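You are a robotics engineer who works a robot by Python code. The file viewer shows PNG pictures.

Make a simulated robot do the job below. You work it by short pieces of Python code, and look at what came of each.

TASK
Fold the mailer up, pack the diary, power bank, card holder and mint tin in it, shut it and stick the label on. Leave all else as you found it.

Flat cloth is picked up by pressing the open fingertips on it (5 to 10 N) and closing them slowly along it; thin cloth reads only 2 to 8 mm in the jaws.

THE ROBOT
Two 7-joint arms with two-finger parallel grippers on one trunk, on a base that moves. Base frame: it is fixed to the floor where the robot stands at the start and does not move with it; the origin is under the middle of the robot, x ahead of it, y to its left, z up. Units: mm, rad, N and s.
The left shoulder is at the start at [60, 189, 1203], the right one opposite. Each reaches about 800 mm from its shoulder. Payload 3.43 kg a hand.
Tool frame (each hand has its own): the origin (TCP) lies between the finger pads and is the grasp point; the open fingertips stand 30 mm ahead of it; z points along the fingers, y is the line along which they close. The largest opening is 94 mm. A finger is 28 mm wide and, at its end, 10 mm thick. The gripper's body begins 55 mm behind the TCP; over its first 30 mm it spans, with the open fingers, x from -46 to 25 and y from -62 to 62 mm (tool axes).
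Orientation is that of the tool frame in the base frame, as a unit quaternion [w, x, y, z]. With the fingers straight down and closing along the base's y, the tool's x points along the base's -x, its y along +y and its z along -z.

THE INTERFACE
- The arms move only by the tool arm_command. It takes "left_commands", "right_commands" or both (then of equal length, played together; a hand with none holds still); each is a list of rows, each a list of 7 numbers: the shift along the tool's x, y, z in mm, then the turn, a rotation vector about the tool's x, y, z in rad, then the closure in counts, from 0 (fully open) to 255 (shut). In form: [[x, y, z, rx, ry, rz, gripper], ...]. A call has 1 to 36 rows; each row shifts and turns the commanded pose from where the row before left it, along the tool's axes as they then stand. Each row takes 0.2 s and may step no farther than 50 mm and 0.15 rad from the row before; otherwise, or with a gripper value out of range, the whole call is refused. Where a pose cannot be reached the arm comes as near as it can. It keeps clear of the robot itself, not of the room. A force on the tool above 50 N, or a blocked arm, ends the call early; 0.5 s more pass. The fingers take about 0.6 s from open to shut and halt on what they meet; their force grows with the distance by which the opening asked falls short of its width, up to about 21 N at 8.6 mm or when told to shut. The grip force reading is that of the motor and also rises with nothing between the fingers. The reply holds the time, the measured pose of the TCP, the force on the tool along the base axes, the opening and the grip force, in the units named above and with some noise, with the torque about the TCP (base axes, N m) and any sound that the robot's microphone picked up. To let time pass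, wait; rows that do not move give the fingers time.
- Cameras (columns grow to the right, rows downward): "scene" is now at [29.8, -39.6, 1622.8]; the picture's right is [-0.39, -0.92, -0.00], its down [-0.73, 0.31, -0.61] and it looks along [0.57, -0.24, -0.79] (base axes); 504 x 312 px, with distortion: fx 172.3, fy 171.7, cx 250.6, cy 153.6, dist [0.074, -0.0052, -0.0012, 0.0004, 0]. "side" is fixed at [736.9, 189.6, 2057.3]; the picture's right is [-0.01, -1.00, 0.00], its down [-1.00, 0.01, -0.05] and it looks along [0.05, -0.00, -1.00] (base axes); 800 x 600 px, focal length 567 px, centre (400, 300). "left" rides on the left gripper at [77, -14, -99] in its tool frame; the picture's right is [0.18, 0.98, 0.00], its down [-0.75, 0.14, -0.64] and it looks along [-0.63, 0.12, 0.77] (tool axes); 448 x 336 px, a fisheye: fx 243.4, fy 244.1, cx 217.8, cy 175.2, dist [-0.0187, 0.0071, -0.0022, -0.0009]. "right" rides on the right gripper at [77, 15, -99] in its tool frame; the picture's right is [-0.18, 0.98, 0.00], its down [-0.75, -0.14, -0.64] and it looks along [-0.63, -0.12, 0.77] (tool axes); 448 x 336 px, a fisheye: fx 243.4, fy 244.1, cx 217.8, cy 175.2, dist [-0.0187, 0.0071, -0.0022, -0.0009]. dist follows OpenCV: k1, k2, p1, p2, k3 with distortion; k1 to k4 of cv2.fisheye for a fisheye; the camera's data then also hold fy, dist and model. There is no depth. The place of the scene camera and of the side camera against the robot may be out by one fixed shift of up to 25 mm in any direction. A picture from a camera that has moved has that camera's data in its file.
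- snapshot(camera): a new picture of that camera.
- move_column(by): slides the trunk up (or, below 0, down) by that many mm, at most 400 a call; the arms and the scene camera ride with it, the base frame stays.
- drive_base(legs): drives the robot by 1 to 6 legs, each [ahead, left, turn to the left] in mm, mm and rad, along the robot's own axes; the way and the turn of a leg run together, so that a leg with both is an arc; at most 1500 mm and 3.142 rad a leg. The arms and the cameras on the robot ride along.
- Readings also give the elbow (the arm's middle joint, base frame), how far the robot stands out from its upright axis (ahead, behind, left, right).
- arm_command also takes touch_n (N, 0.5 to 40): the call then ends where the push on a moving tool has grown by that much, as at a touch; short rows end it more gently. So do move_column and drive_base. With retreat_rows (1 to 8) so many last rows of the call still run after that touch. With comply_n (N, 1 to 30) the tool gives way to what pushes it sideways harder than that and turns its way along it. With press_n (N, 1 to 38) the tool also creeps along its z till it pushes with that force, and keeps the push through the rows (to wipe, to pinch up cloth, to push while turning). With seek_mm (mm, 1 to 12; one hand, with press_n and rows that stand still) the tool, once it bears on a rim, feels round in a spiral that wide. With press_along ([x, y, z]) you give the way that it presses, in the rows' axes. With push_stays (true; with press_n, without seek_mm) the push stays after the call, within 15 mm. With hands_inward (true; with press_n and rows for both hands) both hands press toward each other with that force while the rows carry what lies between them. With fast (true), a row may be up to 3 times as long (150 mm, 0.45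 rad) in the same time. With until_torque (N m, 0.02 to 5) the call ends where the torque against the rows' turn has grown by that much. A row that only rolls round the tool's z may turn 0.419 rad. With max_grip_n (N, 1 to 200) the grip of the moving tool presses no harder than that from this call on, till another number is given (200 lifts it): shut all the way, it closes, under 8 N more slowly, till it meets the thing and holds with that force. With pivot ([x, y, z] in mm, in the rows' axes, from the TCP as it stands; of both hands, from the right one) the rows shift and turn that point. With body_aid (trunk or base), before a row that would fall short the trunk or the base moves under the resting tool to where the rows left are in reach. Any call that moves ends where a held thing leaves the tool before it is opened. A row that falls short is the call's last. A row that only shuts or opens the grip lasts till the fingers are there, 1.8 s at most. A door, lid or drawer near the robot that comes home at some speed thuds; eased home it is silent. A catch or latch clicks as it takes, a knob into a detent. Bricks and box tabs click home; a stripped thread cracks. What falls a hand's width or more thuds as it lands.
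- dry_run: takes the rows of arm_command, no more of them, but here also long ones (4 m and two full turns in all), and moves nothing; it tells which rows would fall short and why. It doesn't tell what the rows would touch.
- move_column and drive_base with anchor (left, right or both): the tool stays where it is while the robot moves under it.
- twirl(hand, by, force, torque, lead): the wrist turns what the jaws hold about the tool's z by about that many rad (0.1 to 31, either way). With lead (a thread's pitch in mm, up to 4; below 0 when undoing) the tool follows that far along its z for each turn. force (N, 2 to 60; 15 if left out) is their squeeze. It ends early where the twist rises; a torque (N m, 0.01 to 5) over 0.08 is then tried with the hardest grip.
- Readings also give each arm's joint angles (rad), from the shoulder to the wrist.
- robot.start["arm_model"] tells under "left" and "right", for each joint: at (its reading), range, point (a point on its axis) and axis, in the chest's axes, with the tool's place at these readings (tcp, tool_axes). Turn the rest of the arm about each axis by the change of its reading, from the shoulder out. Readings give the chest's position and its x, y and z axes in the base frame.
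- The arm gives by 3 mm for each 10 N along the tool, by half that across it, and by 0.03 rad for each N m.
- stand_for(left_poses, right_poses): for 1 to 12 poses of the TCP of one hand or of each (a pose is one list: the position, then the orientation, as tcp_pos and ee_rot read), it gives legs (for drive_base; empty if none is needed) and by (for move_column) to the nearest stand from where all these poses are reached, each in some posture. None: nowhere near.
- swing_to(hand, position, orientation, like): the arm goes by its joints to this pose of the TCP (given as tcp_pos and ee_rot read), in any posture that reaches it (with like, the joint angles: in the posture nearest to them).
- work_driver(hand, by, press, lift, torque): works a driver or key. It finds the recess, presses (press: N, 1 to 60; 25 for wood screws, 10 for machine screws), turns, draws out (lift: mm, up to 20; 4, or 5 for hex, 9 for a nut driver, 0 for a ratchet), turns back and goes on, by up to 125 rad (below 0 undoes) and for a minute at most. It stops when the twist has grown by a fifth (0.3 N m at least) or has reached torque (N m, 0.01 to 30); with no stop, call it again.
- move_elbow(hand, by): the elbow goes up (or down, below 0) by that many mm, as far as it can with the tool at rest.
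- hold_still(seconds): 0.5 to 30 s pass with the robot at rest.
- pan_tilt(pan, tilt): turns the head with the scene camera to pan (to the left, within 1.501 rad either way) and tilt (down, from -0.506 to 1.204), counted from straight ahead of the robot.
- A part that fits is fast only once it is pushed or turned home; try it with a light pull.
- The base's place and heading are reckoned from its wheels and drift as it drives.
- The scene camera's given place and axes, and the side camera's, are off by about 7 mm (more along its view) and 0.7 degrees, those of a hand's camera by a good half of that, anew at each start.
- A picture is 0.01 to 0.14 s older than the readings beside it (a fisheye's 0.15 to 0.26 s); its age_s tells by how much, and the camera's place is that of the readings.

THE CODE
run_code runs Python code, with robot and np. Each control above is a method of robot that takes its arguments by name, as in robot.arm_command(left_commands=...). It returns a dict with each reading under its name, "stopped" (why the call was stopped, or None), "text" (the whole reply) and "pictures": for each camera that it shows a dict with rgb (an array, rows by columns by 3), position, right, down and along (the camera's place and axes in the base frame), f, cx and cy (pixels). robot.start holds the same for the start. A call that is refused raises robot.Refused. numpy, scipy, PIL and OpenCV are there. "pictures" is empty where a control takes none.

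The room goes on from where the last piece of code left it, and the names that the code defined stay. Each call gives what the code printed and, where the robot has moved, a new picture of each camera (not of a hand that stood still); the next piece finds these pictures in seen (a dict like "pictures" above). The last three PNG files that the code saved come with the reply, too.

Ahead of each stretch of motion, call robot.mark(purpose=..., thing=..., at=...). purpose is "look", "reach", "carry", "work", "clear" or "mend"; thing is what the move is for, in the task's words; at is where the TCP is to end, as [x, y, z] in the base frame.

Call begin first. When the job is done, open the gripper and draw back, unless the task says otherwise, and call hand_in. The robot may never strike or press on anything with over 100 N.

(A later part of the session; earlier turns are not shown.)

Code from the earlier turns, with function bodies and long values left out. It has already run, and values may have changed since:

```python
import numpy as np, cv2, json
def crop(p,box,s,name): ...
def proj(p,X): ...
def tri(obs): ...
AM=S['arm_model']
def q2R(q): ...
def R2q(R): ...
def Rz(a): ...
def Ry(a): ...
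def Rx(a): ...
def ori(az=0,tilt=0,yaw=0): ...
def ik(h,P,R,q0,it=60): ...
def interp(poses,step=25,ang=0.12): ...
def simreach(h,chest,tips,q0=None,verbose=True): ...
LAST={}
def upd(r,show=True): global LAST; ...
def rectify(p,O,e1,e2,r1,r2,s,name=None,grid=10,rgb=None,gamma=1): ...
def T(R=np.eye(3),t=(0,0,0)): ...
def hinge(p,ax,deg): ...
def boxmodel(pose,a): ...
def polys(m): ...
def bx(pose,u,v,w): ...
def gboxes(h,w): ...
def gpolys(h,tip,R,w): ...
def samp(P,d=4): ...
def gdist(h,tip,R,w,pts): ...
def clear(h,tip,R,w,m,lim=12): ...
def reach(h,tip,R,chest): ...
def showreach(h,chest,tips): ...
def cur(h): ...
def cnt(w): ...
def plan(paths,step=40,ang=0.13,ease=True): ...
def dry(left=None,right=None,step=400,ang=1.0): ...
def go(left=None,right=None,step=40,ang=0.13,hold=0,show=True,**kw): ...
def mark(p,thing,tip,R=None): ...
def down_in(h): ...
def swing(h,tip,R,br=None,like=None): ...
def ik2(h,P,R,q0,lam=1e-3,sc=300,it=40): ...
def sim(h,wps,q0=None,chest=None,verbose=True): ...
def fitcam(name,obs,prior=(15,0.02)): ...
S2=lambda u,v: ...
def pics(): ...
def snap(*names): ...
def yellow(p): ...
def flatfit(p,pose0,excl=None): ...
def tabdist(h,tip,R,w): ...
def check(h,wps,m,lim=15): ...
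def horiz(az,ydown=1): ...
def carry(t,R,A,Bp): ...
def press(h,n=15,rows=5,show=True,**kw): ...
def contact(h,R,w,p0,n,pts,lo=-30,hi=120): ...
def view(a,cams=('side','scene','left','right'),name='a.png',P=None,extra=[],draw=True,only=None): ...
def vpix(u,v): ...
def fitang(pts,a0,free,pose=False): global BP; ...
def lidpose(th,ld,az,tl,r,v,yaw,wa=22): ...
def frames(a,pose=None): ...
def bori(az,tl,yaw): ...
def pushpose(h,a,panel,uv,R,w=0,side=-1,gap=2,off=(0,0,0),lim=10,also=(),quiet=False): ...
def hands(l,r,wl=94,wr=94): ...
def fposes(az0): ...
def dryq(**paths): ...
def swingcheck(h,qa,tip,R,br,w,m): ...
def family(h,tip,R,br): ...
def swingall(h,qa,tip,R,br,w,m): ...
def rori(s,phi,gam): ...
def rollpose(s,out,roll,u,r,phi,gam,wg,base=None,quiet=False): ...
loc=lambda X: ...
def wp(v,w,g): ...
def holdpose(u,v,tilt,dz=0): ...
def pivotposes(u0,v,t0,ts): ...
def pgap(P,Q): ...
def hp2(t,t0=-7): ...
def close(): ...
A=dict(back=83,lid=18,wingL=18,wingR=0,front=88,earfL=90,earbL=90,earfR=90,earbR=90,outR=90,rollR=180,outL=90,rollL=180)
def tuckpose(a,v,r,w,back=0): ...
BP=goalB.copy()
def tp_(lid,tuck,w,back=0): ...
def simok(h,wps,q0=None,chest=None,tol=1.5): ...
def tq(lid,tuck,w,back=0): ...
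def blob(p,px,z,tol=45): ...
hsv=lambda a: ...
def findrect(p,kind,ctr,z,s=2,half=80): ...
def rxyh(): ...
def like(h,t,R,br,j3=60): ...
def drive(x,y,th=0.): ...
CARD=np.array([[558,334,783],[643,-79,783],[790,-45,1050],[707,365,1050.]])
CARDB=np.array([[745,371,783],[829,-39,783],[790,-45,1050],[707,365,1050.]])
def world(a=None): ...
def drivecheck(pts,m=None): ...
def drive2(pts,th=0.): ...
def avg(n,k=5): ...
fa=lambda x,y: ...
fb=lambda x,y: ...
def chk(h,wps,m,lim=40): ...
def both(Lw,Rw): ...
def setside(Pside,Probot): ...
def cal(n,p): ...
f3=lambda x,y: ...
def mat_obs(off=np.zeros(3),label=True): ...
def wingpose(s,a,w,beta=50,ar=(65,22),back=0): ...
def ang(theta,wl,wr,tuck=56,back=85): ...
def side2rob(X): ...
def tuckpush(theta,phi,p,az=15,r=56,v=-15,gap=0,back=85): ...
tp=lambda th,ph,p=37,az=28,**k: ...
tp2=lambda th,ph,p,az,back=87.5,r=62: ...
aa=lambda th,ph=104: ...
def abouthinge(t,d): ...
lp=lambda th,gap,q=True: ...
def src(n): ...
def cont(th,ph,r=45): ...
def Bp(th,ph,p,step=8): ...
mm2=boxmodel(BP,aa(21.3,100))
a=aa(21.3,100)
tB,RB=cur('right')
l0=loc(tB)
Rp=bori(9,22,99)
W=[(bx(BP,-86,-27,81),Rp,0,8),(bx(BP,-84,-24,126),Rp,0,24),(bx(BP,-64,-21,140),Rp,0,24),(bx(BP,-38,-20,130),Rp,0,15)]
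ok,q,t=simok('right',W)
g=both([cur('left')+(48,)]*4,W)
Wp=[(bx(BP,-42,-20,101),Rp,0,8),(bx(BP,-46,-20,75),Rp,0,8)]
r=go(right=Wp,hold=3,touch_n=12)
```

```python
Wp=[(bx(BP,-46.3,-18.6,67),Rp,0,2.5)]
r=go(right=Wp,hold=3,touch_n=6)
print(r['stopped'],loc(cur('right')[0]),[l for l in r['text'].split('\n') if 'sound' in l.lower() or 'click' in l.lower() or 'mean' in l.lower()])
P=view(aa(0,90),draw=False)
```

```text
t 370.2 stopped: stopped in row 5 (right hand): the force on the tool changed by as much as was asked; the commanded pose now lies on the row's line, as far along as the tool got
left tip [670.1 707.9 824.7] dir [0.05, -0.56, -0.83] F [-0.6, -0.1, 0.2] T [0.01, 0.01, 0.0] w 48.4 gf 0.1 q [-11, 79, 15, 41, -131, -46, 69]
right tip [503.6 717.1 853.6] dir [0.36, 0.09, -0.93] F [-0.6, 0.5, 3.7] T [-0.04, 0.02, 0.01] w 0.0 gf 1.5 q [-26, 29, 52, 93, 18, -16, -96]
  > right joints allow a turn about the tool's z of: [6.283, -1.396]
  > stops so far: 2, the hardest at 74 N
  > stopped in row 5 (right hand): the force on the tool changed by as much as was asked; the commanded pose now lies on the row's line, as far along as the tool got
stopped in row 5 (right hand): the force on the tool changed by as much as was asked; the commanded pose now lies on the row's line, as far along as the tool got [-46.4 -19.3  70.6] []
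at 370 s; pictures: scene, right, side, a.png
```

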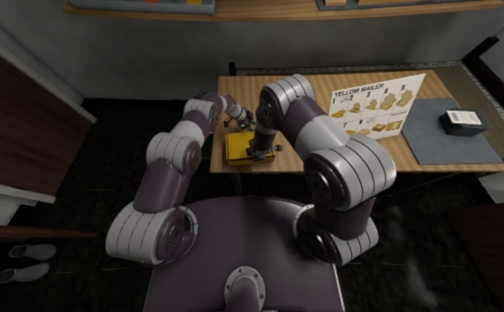

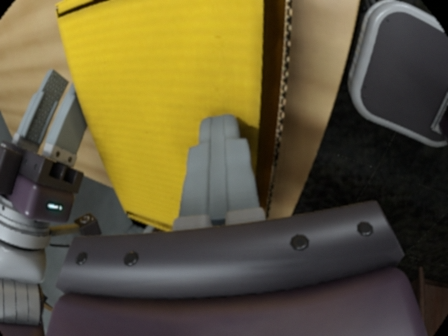

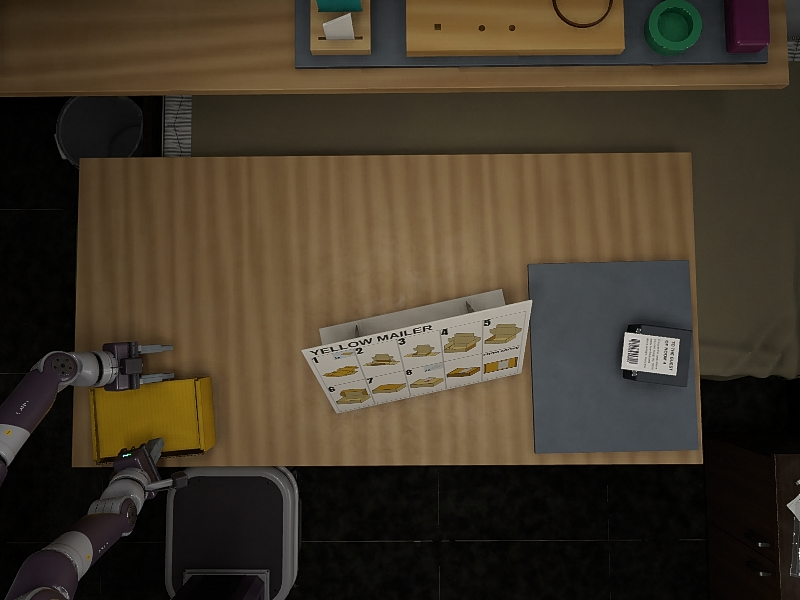

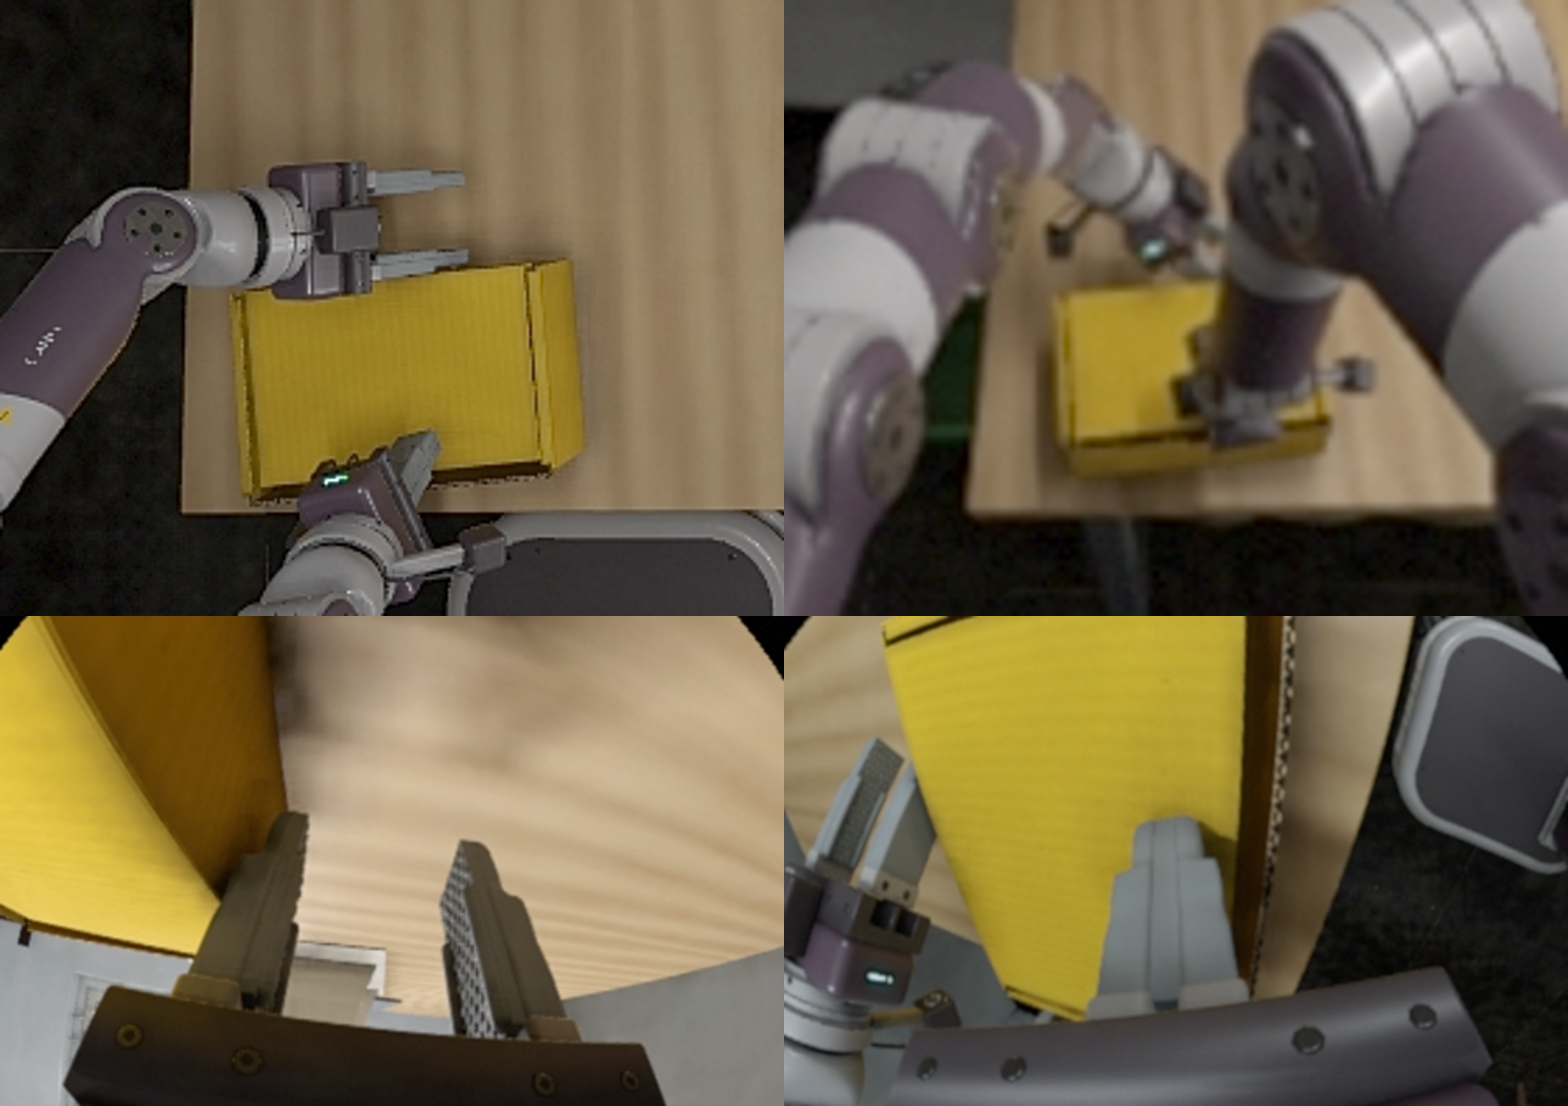

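```python
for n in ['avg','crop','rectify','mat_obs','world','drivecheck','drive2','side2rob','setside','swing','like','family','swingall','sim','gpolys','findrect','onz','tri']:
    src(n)
p=avg('side',12)
crop(p,(605,310,705,400),10,'a.png');crop(p,(295,285,540,420),6,'b.png')
```

```text
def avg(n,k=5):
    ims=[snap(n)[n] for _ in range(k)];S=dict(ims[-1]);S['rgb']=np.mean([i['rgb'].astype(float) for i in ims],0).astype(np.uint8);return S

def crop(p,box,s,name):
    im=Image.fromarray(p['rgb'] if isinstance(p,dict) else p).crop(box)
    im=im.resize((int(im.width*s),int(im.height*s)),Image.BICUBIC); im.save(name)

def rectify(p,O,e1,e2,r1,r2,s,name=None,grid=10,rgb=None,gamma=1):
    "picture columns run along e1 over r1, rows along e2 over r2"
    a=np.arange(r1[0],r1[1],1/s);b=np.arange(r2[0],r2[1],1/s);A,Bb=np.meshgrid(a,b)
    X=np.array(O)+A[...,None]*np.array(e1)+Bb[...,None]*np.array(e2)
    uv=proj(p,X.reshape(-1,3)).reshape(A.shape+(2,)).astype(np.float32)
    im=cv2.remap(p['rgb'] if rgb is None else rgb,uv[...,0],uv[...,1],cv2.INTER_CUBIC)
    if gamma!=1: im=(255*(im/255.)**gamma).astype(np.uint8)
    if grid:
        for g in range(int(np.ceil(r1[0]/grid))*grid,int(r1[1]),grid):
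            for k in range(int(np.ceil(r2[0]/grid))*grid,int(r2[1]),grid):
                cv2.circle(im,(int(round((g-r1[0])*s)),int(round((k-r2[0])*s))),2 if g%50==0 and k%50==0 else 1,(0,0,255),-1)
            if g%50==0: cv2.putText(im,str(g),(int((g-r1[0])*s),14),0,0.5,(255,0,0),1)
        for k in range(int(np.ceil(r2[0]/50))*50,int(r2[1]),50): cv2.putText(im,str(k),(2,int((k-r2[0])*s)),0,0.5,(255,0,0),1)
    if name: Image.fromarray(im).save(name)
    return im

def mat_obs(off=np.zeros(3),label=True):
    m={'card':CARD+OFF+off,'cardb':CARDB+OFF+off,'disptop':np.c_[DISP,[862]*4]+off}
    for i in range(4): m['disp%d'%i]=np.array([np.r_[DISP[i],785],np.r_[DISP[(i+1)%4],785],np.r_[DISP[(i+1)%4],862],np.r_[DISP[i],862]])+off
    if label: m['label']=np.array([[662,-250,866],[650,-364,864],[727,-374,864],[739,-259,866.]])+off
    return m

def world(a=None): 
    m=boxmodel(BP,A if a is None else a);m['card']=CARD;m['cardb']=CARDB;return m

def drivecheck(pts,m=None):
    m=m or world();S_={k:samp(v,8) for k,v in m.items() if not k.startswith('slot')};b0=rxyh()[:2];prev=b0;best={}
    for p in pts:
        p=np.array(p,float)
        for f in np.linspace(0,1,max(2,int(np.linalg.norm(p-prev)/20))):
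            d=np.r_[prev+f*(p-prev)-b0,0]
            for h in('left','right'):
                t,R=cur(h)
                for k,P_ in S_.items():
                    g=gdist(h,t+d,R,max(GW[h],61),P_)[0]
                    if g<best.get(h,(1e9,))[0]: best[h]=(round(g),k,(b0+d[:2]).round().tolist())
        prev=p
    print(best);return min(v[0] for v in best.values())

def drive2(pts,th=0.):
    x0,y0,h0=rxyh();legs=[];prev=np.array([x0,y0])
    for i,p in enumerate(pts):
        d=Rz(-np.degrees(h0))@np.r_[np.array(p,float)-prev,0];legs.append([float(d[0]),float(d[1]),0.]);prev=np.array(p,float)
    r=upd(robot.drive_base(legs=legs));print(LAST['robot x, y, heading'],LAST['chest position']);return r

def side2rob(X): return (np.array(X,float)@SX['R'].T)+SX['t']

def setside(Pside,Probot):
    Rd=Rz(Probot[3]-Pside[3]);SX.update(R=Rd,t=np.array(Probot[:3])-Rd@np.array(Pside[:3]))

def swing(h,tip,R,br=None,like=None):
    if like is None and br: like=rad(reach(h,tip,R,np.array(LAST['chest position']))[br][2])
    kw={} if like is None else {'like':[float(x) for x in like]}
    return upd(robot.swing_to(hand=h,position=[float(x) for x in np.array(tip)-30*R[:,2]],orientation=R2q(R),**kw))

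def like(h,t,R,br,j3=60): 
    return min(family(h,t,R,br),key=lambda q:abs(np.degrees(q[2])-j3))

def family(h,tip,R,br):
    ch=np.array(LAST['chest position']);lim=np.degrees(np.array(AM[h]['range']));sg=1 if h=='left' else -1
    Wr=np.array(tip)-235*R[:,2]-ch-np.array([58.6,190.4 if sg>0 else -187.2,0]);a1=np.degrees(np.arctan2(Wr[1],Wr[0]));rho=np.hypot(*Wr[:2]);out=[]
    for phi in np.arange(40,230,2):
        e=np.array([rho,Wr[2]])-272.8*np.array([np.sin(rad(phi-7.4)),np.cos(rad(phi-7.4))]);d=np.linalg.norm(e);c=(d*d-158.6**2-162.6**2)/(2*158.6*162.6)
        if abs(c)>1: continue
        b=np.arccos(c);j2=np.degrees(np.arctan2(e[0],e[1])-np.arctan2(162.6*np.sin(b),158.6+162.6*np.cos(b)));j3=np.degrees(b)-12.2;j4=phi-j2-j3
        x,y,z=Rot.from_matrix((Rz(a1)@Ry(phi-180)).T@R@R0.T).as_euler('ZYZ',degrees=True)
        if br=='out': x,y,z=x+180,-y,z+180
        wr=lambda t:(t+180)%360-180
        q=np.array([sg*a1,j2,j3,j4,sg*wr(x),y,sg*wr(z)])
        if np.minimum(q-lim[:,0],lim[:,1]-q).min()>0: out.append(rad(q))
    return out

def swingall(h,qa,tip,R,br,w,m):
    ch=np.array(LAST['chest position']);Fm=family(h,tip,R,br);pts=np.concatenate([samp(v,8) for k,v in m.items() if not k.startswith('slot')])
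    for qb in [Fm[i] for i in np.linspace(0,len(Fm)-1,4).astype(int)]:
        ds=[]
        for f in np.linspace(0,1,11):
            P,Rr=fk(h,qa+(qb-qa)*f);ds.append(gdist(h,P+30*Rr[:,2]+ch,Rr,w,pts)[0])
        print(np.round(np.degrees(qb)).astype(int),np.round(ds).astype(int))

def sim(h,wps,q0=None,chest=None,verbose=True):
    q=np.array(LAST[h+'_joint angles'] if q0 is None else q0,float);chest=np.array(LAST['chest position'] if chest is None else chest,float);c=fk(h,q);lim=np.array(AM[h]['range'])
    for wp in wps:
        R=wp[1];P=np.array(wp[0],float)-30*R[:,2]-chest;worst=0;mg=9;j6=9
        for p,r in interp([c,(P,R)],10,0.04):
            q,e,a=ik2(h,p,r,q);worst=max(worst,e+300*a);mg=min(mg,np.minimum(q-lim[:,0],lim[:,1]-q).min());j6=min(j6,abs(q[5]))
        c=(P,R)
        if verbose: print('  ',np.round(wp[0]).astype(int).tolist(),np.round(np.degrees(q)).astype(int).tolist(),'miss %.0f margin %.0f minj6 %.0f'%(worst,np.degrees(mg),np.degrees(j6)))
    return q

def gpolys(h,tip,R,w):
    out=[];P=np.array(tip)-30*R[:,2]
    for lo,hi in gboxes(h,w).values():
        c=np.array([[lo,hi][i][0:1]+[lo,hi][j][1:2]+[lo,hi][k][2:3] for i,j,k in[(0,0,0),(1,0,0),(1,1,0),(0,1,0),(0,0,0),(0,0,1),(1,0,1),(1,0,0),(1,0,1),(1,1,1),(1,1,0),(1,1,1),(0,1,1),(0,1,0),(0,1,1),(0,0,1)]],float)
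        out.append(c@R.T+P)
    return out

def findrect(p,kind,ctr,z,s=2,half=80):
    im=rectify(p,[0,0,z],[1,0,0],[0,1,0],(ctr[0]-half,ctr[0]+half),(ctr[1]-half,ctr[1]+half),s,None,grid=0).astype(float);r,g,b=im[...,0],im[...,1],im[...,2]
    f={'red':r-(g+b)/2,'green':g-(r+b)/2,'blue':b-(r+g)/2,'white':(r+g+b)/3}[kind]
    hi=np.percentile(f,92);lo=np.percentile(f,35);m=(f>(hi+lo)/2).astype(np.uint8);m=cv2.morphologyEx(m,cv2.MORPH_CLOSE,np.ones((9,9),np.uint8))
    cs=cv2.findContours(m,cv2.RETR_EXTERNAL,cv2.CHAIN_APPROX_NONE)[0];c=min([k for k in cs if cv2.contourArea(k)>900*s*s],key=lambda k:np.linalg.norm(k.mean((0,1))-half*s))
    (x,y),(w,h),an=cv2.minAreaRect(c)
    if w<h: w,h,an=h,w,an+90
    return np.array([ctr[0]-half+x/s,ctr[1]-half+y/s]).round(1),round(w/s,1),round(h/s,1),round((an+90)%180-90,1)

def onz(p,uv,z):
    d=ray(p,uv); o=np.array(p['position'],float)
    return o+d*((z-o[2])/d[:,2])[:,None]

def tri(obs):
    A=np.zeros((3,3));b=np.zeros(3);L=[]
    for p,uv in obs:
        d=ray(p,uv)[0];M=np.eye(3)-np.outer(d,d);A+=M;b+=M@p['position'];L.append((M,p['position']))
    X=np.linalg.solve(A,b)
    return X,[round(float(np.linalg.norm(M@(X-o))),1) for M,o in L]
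at 370 s; pictures: a.png, b.png
```

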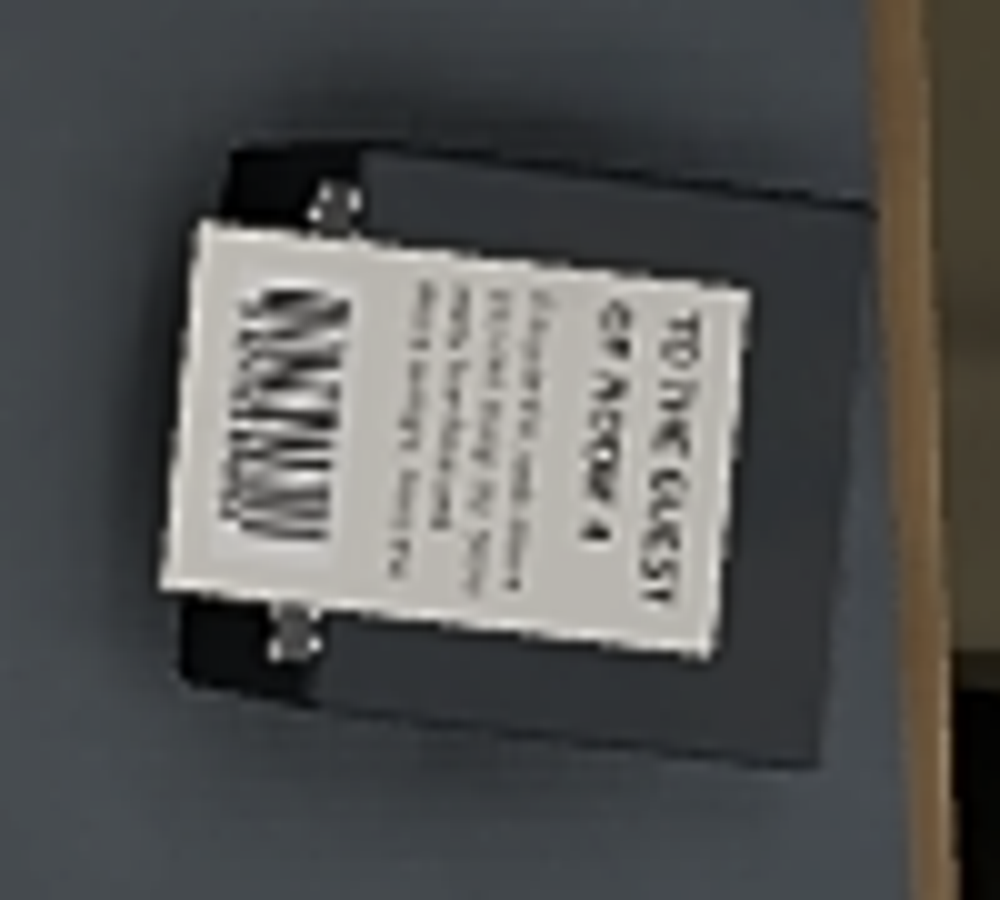

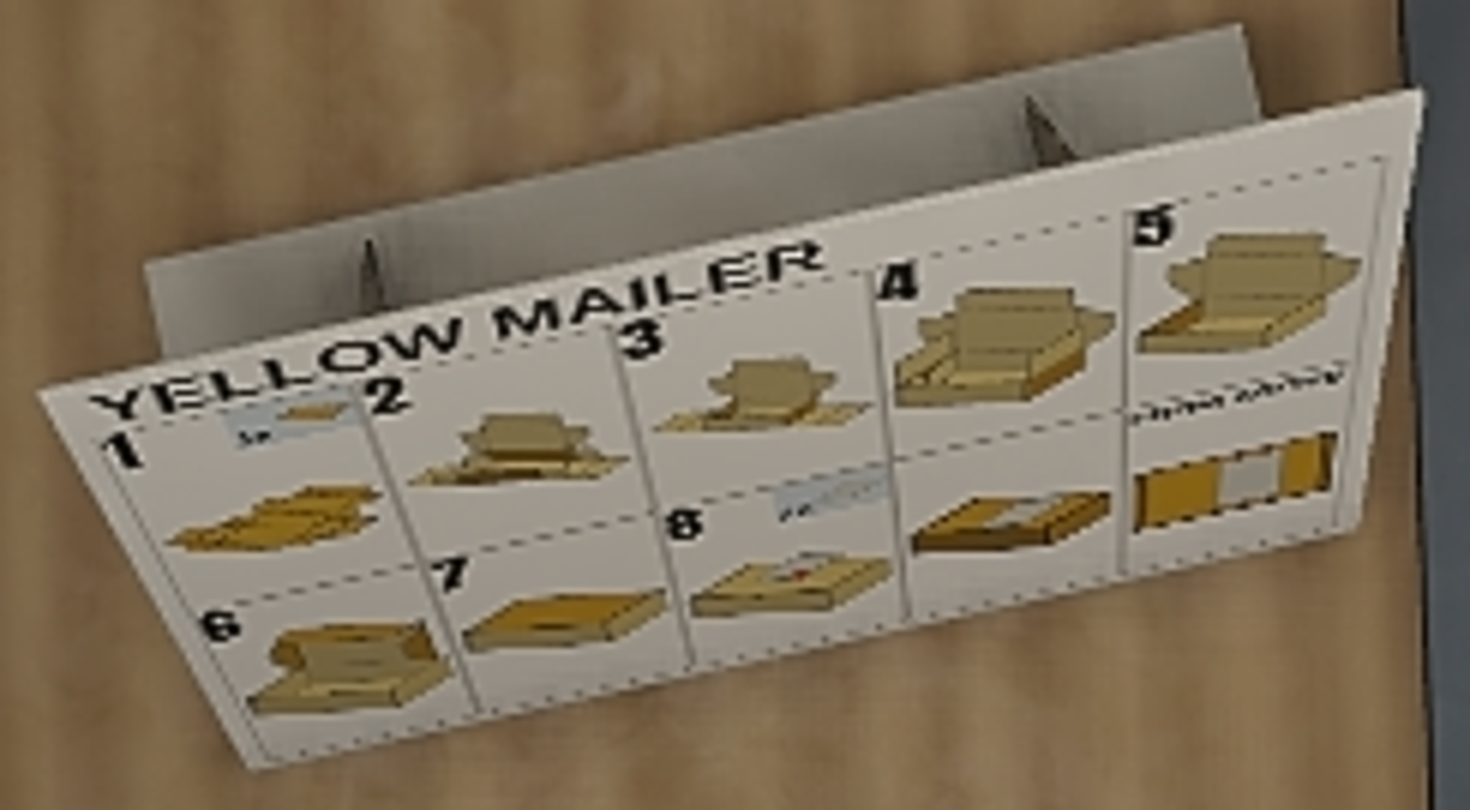

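```python
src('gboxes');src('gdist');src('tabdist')
pl=avg('left',8);pr=avg('right',8)
def gam(im,g): return (255*(im/255.)**g).astype(np.uint8)
crop(gam(pl['rgb'],.55),(90,95,350,255),6,'a.png');crop(gam(pr['rgb'],.9),(150,100,290,240),6,'b.png')
t,R=cur('left');Pt=t-30*R[:,2]
for s in(1,-1):
  for z in(30,20,10,0,-10,-20):
    print(s,z,[np.round((proj(pl,Pt+R@np.array([x,s*24.2,z]))[0]-[90,95])*6).astype(int).tolist() for x in(-14,-10,10,14)])
```

```text
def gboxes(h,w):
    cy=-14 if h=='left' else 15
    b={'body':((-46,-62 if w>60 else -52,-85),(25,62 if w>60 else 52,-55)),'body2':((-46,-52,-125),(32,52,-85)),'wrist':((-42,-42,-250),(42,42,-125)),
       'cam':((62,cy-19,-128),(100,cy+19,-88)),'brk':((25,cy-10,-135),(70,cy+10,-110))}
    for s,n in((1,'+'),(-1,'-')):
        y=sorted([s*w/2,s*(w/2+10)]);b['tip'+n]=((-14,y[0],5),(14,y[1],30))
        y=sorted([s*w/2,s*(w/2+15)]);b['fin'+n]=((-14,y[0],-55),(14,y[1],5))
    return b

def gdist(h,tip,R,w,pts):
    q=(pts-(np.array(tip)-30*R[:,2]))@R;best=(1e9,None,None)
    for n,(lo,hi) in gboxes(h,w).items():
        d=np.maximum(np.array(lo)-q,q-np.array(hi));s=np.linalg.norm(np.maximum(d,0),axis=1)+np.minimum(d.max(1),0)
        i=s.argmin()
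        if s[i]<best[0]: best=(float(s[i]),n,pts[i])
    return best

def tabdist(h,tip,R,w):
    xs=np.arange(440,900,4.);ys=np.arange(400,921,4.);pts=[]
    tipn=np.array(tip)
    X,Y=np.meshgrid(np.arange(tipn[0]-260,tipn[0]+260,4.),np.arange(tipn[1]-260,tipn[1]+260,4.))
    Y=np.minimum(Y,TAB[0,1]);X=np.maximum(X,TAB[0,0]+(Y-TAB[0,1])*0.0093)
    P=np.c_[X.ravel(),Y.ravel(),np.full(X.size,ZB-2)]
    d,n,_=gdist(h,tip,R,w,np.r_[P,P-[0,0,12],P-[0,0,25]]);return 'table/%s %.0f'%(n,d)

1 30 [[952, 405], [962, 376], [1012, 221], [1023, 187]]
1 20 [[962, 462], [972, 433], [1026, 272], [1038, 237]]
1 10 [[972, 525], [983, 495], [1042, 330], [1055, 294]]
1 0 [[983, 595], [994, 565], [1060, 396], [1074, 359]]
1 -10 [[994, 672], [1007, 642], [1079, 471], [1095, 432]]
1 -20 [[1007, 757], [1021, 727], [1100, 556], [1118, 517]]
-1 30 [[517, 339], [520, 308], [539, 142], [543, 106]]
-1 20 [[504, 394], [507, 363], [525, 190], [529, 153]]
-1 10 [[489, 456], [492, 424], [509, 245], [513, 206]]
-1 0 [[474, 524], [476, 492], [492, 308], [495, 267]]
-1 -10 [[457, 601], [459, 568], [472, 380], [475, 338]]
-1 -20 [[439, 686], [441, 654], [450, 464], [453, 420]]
at 370 s; pictures: a.png, b.png
```

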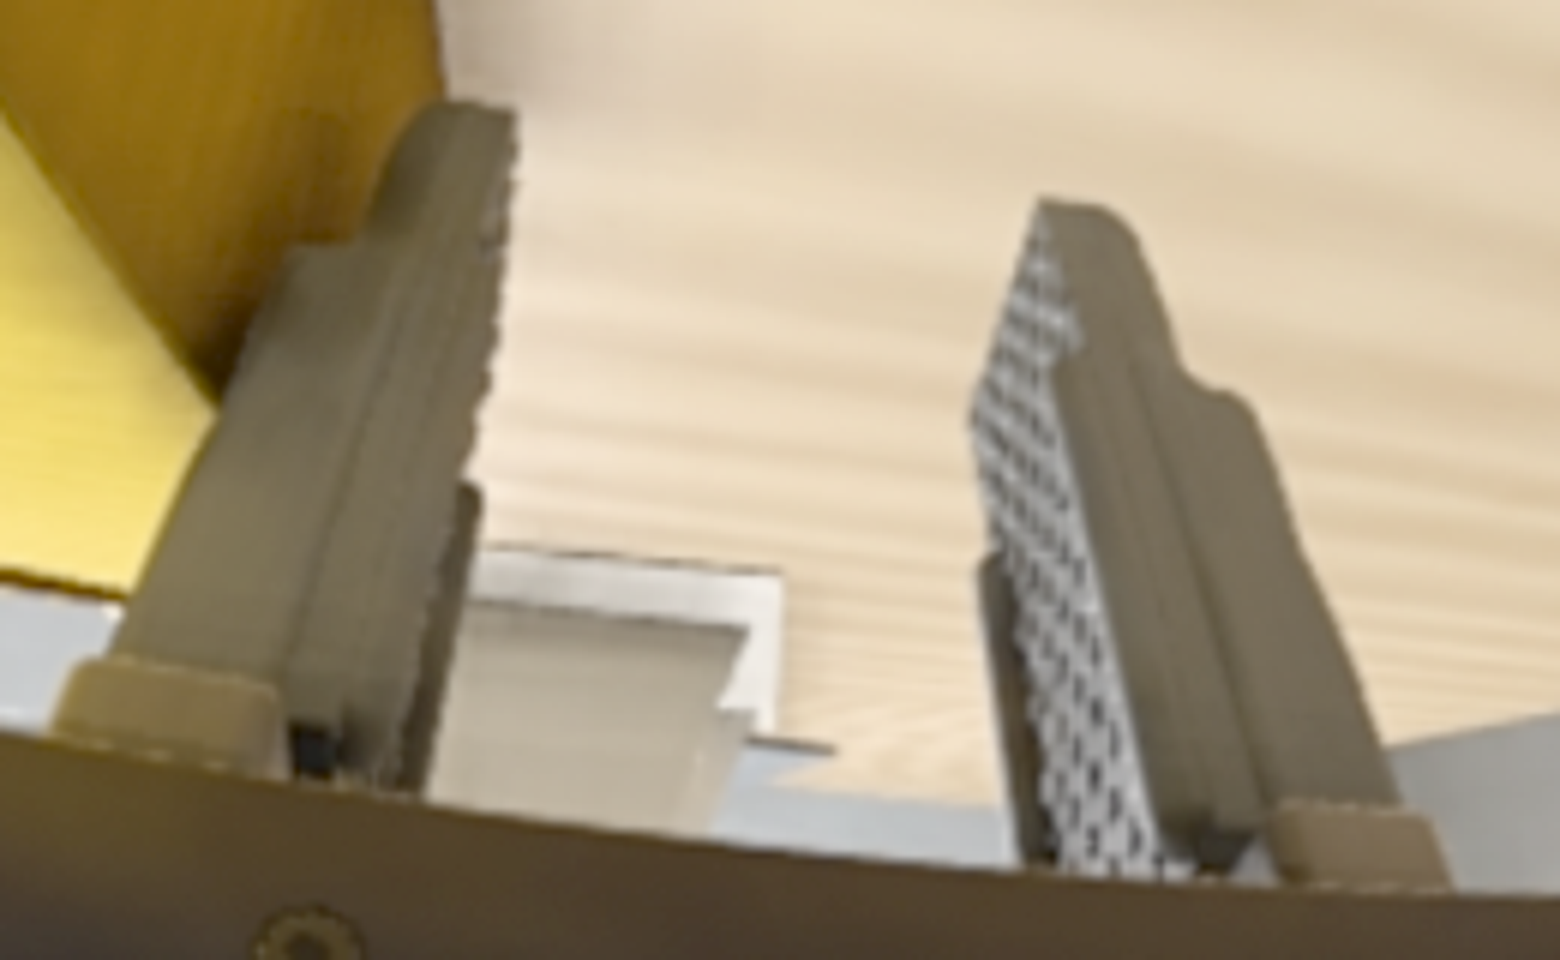

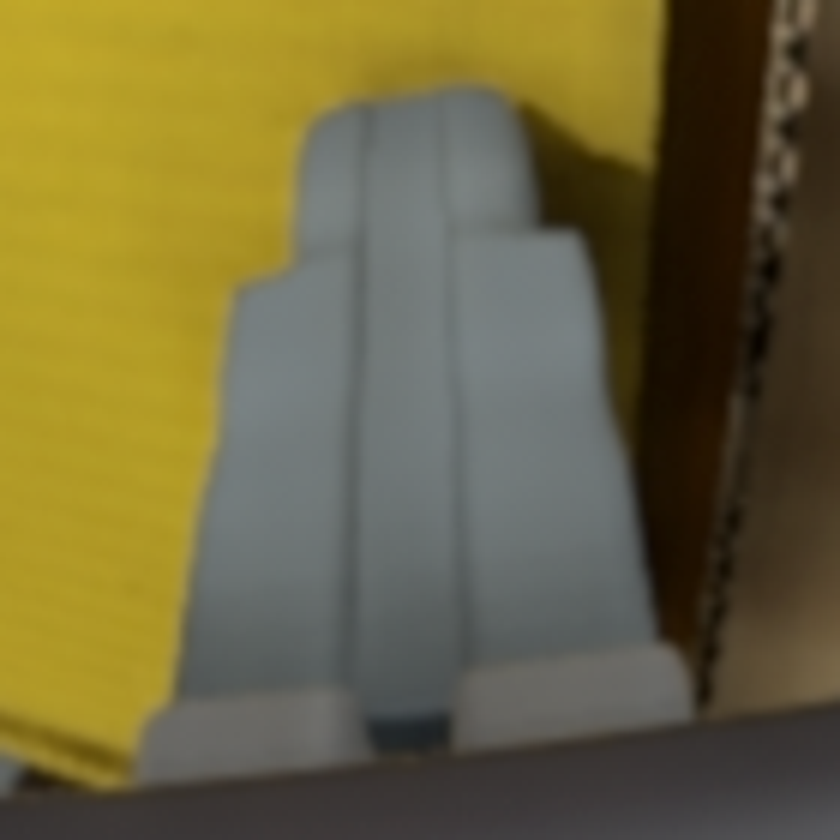

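```python
def fam2(h,tip,R,br,ch):
    old=LAST['chest position'];LAST['chest position']=list(ch)
    try: F=family(h,tip,R,br)
    finally: LAST['chest position']=old
    lim=np.array(AM[h]['range'])
    if not F: return None
    mg=lambda q:np.degrees(np.minimum(q-lim[:,0],lim[:,1]-q).min())
    q=max(F,key=mg);return round(mg(q)),np.round(np.degrees(q)).astype(int).tolist()
print(np.round(np.degrees(AM['right']['range'])))
Rg=ori(-51,90,-51+90);print(np.round(Rg,2))
tg=np.array([697,-266,866.])
for cz in(1205,1100):
  for b in[(82,100),(82,200),(82,300),(140,200),(140,300),(140,400)]:
    print(cz,b,fam2('right',tg,Rg,'out',[b[0]+3,b[1]+3,cz]))
Rq=bori(45,83,135);tq=bx(BP,-46,-38,86);print(tq,tq-235*Rq[:,2])
for cz in(1205,1100):
  for b in[(82,743),(20,743),(20,660),(-20,700),(60,620),(82,660)]:
    ch=[b[0]+3,b[1]+3,cz]
    print(cz,b,fam2('right',tq,Rq,'out',ch),fam2('left',bx(BP,45,-20,74),bori(-60,25,-90),'out',ch))
```

```text
[[-129.  129.]
 [ -18.  155.]
 [ -26.   95.]
 [   2.  147.]
 [-164.  164.]
 [-115.   55.]
 [-172.  172.]]
[[-0.8 -0.   0.6]
 [-0.6  0.  -0.8]
 [-0.  -1.  -0. ]]
1205 (82, 100) (37, [0, 86, 33, 41, 53, -78, -106])
1205 (82, 200) (41, [14, 91, 21, 47, 39, -74, -102])
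1205 (82, 300) (34, [26, 101, 8, 42, 28, -65, -103])
1205 (140, 200) (36, [16, 77, 50, 40, 36, -79, -98])
1205 (140, 300) (42, [30, 86, 31, 45, 22, -73, -97])
1205 (140, 400) (32, [41, 104, 6, 41, 12, -61, -96])
1100 (82, 100) (39, [0, 57, 52, 49, 53, -76, -107])
1100 (82, 200) (44, [14, 59, 50, 47, 40, -71, -105])
1100 (82, 300) (48, [26, 71, 28, 55, 27, -67, -102])
1100 (140, 200) (36, [16, 50, 58, 58, 36, -79, -98])
1100 (140, 300) (44, [30, 57, 50, 53, 22, -71, -97])
1100 (140, 400) (50, [41, 71, 29, 52, 12, -62, -95])
[505.9 698.6 869. ] [358.1 518.1 897.6]
1205 (82, 743) (25, [11, 57, 70, 66, -61, -89, -101]) (57, [-18, 48, 31, 79, -95, -14, 32])
1205 (20, 743) (31, [8, 60, 62, 60, -59, -84, -92]) (37, [-16, 60, 19, 69, -127, -19, 63])
1205 (20, 660) (31, [-9, 60, 62, 60, -42, -84, -91]) (41, [-6, 60, 15, 77, -119, -21, 46])
1205 (-20, 700) (35, [0, 64, 56, 56, -51, -80, -87]) (27, [-10, 67, 13, 62, -137, -26, 69])
1205 (60, 620) (27, [-19, 58, 68, 61, -31, -88, -93]) (56, [-1, 48, 30, 79, -107, -21, 28])
1205 (82, 660) (23, [-11, 57, 69, 66, -39, -92, -98]) (57, [-7, 43, 38, 79, -98, -18, 23])
1100 (82, 743) (26, [11, 34, 66, 92, -61, -89, -101]) (42, [-18, 38, 17, 95, -122, -17, 60])
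1100 (20, 743) (32, [8, 36, 63, 81, -59, -83, -90]) (23, [-16, 48, 13, 79, -141, -25, 78])
1100 (20, 660) (32, [-9, 36, 63, 81, -42, -83, -90]) (30, [-6, 50, 4, 90, -134, -26, 62])
1100 (-20, 700) (36, [0, 40, 59, 75, -51, -79, -85]) (18, [-10, 52, 13, 69, -146, -32, 79])
1100 (60, 620) (27, [-19, 36, 63, 87, -31, -88, -93]) (39, [-1, 39, 16, 95, -125, -24, 47])
1100 (82, 660) (24, [-11, 31, 70, 88, -39, -91, -96]) (45, [-7, 33, 23, 96, -119, -21, 46])
at 370 s; pictures: none, as the robot has not moved
```

```python
a=aa(-1.5,90);A.update(a)
tl,Rl=cur('left');tr,Rr_=cur('right')
RL=bori(-65,25,-90)
Lw=[(tl+[8,14,55],Rl,40,28),(np.array([630,770,950.]),bori(-80,32,-90),20,40),(np.array([570,830,965.]),RL,0,40),(np.array([525,870,960.]),RL,0,40)]
Rw=[(tr+[-6,-4,45],Rr_,0,25),(np.array([505,620,945.]),ori(-5,45,85),8,42),(np.array([520,480,945.]),ori(-30,72,60),18,44),(np.array([525,330,930.]),Rg,26,44)]
okl,ql,t1=simok('left',Lw);okr,qr,t2=simok('right',Rw);print(t1,t2)
m=boxmodel(BP,a);m['card']=side2rob(CARD);m['cardb']=side2rob(CARDB);print(np.round(CARD),np.round(m['card']))
cl=chk('left',Lw[1:],m,60);cr=chk('right',Rw,{k:v for k,v in m.items() if k!='lid' and k!='tuck'},60);g=both(Lw,Rw)
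print(dryq(left=Lw,right=Rw) if False else '')
if okl and okr and g>30 and cr>8 and cl>=0:
    mark('clear','mailer',Rw[-1][0],Rg)
    r=go(left=Lw,right=Rw,max_grip_n=200)
    P=view(a,draw=False)
```

```text
[678, 722, 880] [-9, 71, 16, 47, -133, -48, 70] miss 0 margin 31 minj6 46
   [630, 770, 950] [-6, 41, 30, 72, -126, -37, 57] miss 0 margin 32 minj6 37
   [570, 830, 965] [-3, 22, 40, 89, -124, -25, 48] miss 0 margin 38 minj6 25
   [525, 870, 960] [3, 12, 50, 94, -117, -25, 34] miss 0 margin 30 minj6 25
    [498, 713, 899] [-26, 22, 49, 100, 21, -12, -100] miss 0 margin 40 minj6 12
   [505, 620, 945] [-21, 9, 62, 111, 25, -47, -89] miss 0 margin 27 minj6 15
   [520, 480, 945] [-10, 24, 77, 92, 38, -82, -81] miss 0 margin 18 minj6 50
   [525, 330, 930] [11, 48, 73, 65, 40, -95, -86] miss 0 margin 18 minj6 83

[[ 558.  334.  783.]
 [ 643.  -79.  783.]
 [ 790.  -45. 1050.]
 [ 707.  365. 1050.]] [[ 550.  351.  783.]
 [ 640.  -61.  783.]
 [ 786.  -25. 1050.]
 [ 699.  384. 1050.]]
  left {'back': (2, 'tip-', [660, 723, 856]), 'lid': (2, 'tip-', [660, 723, 856]), 'earbL': (46, 'cam', [660, 723, 856]), 'wingL': (47, 'cam', [660, 723, 856]), 'outL': (43, 'cam', [660, 723, 856]), 'inL': (45, 'cam', [660, 723, 856])}
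  right {'front': (24, 'tip+', [501, 715, 876])}
  hands 101

t 375.1 stopped: None
left tip [523.4 871.  959.7] dir [0.21, -0.37, -0.9] F [-0.1, 0.3, 0.2] T [-0.02, -0.03, 0.0] w 0.0 gf 16.3 q [3, 14, 48, 95, -116, -25, 32]
right tip [524.5 331.2 930. ] dir [0.63, -0.78, -0.0] F [1.1, -0.2, -0.5] T [0.01, -0.01, -0.01] w 25.8 gf 0.1 q [12, 47, 74, 66, 41, -95, -85]
  > left joints allow a turn about the tool's z of: [4.014, -2.793]
  > right joints allow a turn about the tool's z of: [4.538, -1.571]
  > stops so far: 2, the hardest at 74 N
at 375 s; pictures: scene, right, left, side, a.png
```

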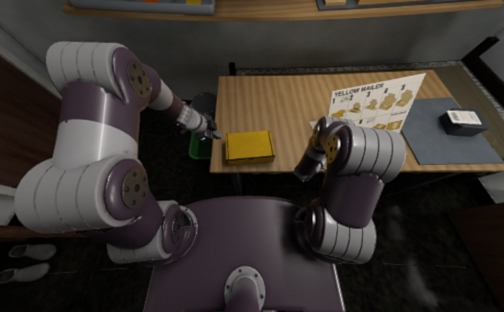

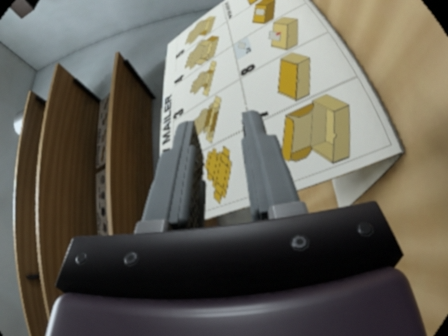

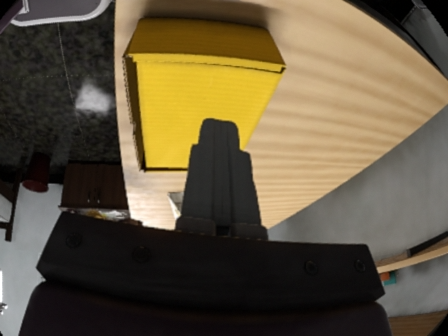

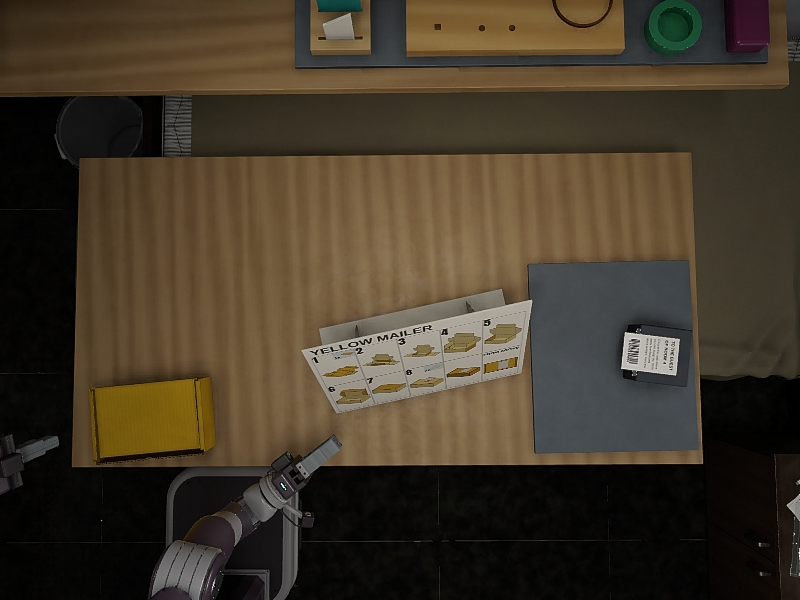

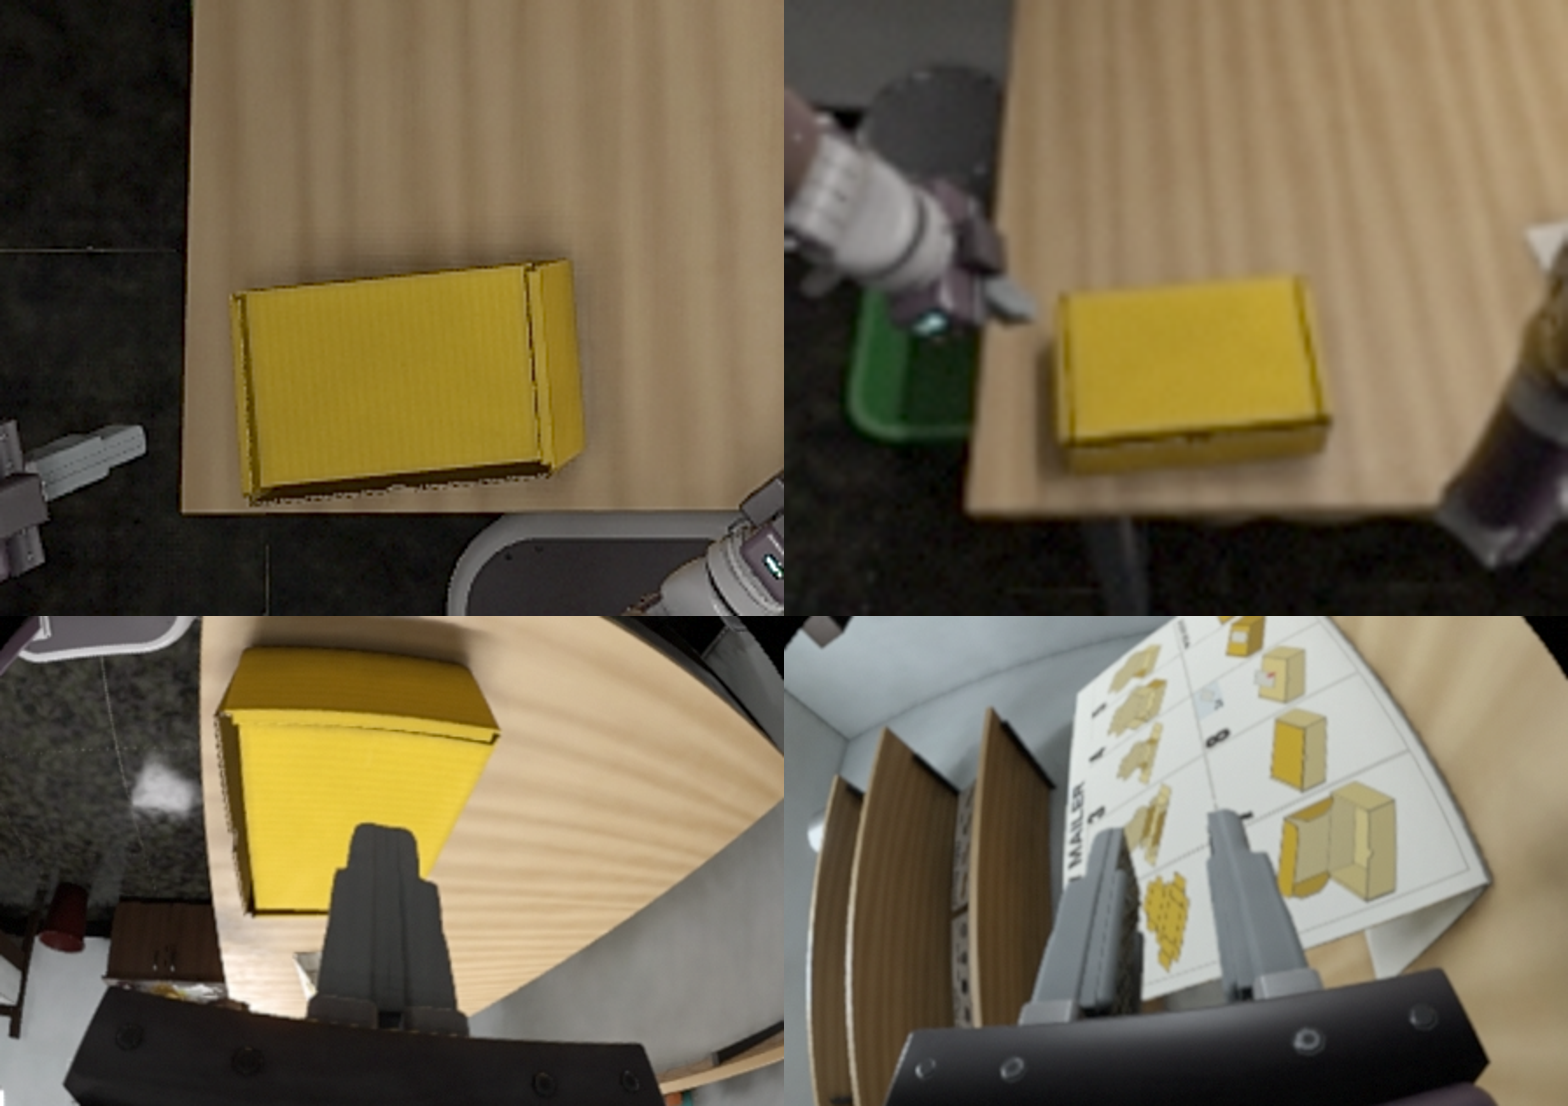

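```python
Pshut={c:avg(c,6) for c in('side','scene','left')};BP_shut=np.array(BP)
d=drivecheck([(110,290)],m)
if d>40:
    mark('reach','label',np.array([553,-122,930.]),Rg)
    r=drive2([(110,290)])
    Pq={c:avg(c,6) for c in('side','scene','right')}
    Lb=np.array([[662,-250,866],[650,-364,864],[727,-374,864],[739,-259,866.],[662,-250,866]])
    for c in Pq: print(c,np.round(proj(Pq[c],Lb[:4])))
    crop(gam(Pq['right']['rgb'],.8),(0,0,448,336),3,'a.png')
```

```text
{'left': (68, 'card', [110.0, 290.0]), 'right': (68, 'card', [82.0, 743.0])}
t 377.9 stopped: None
left tip [552.8 418.9 959.4] dir [0.22, -0.37, -0.9] F [0.1, 0.5, -0.6] T [0.04, 0.0, -0.01] w 0.0 gf 16.2 q [3, 13, 48, 95, -116, -25, 32]
right tip [ 556.1 -120.8  930.3] dir [0.63, -0.78, 0.0] F [-0.3, -0.6, -0.3] T [-0.02, -0.03, 0.0] w 25.8 gf 0.1 q [12, 47, 74, 66, 41, -95, -85]
  > stops so far: 2, the hardest at 74 N
[111.3, 288.6, 0.019] [112.7, 292.3, 1206.1]
side [[621. 363.]
 [675. 368.]
 [679. 331.]
 [624. 326.]]
scene [[357. 129.]
 [382. 131.]
 [379. 118.]
 [355. 116.]]
right [[270.  62.]
 [253.  -1.]
 [253.  29.]
 [266.  87.]]
at 378 s; pictures: scene, right, left, side, a.png
```

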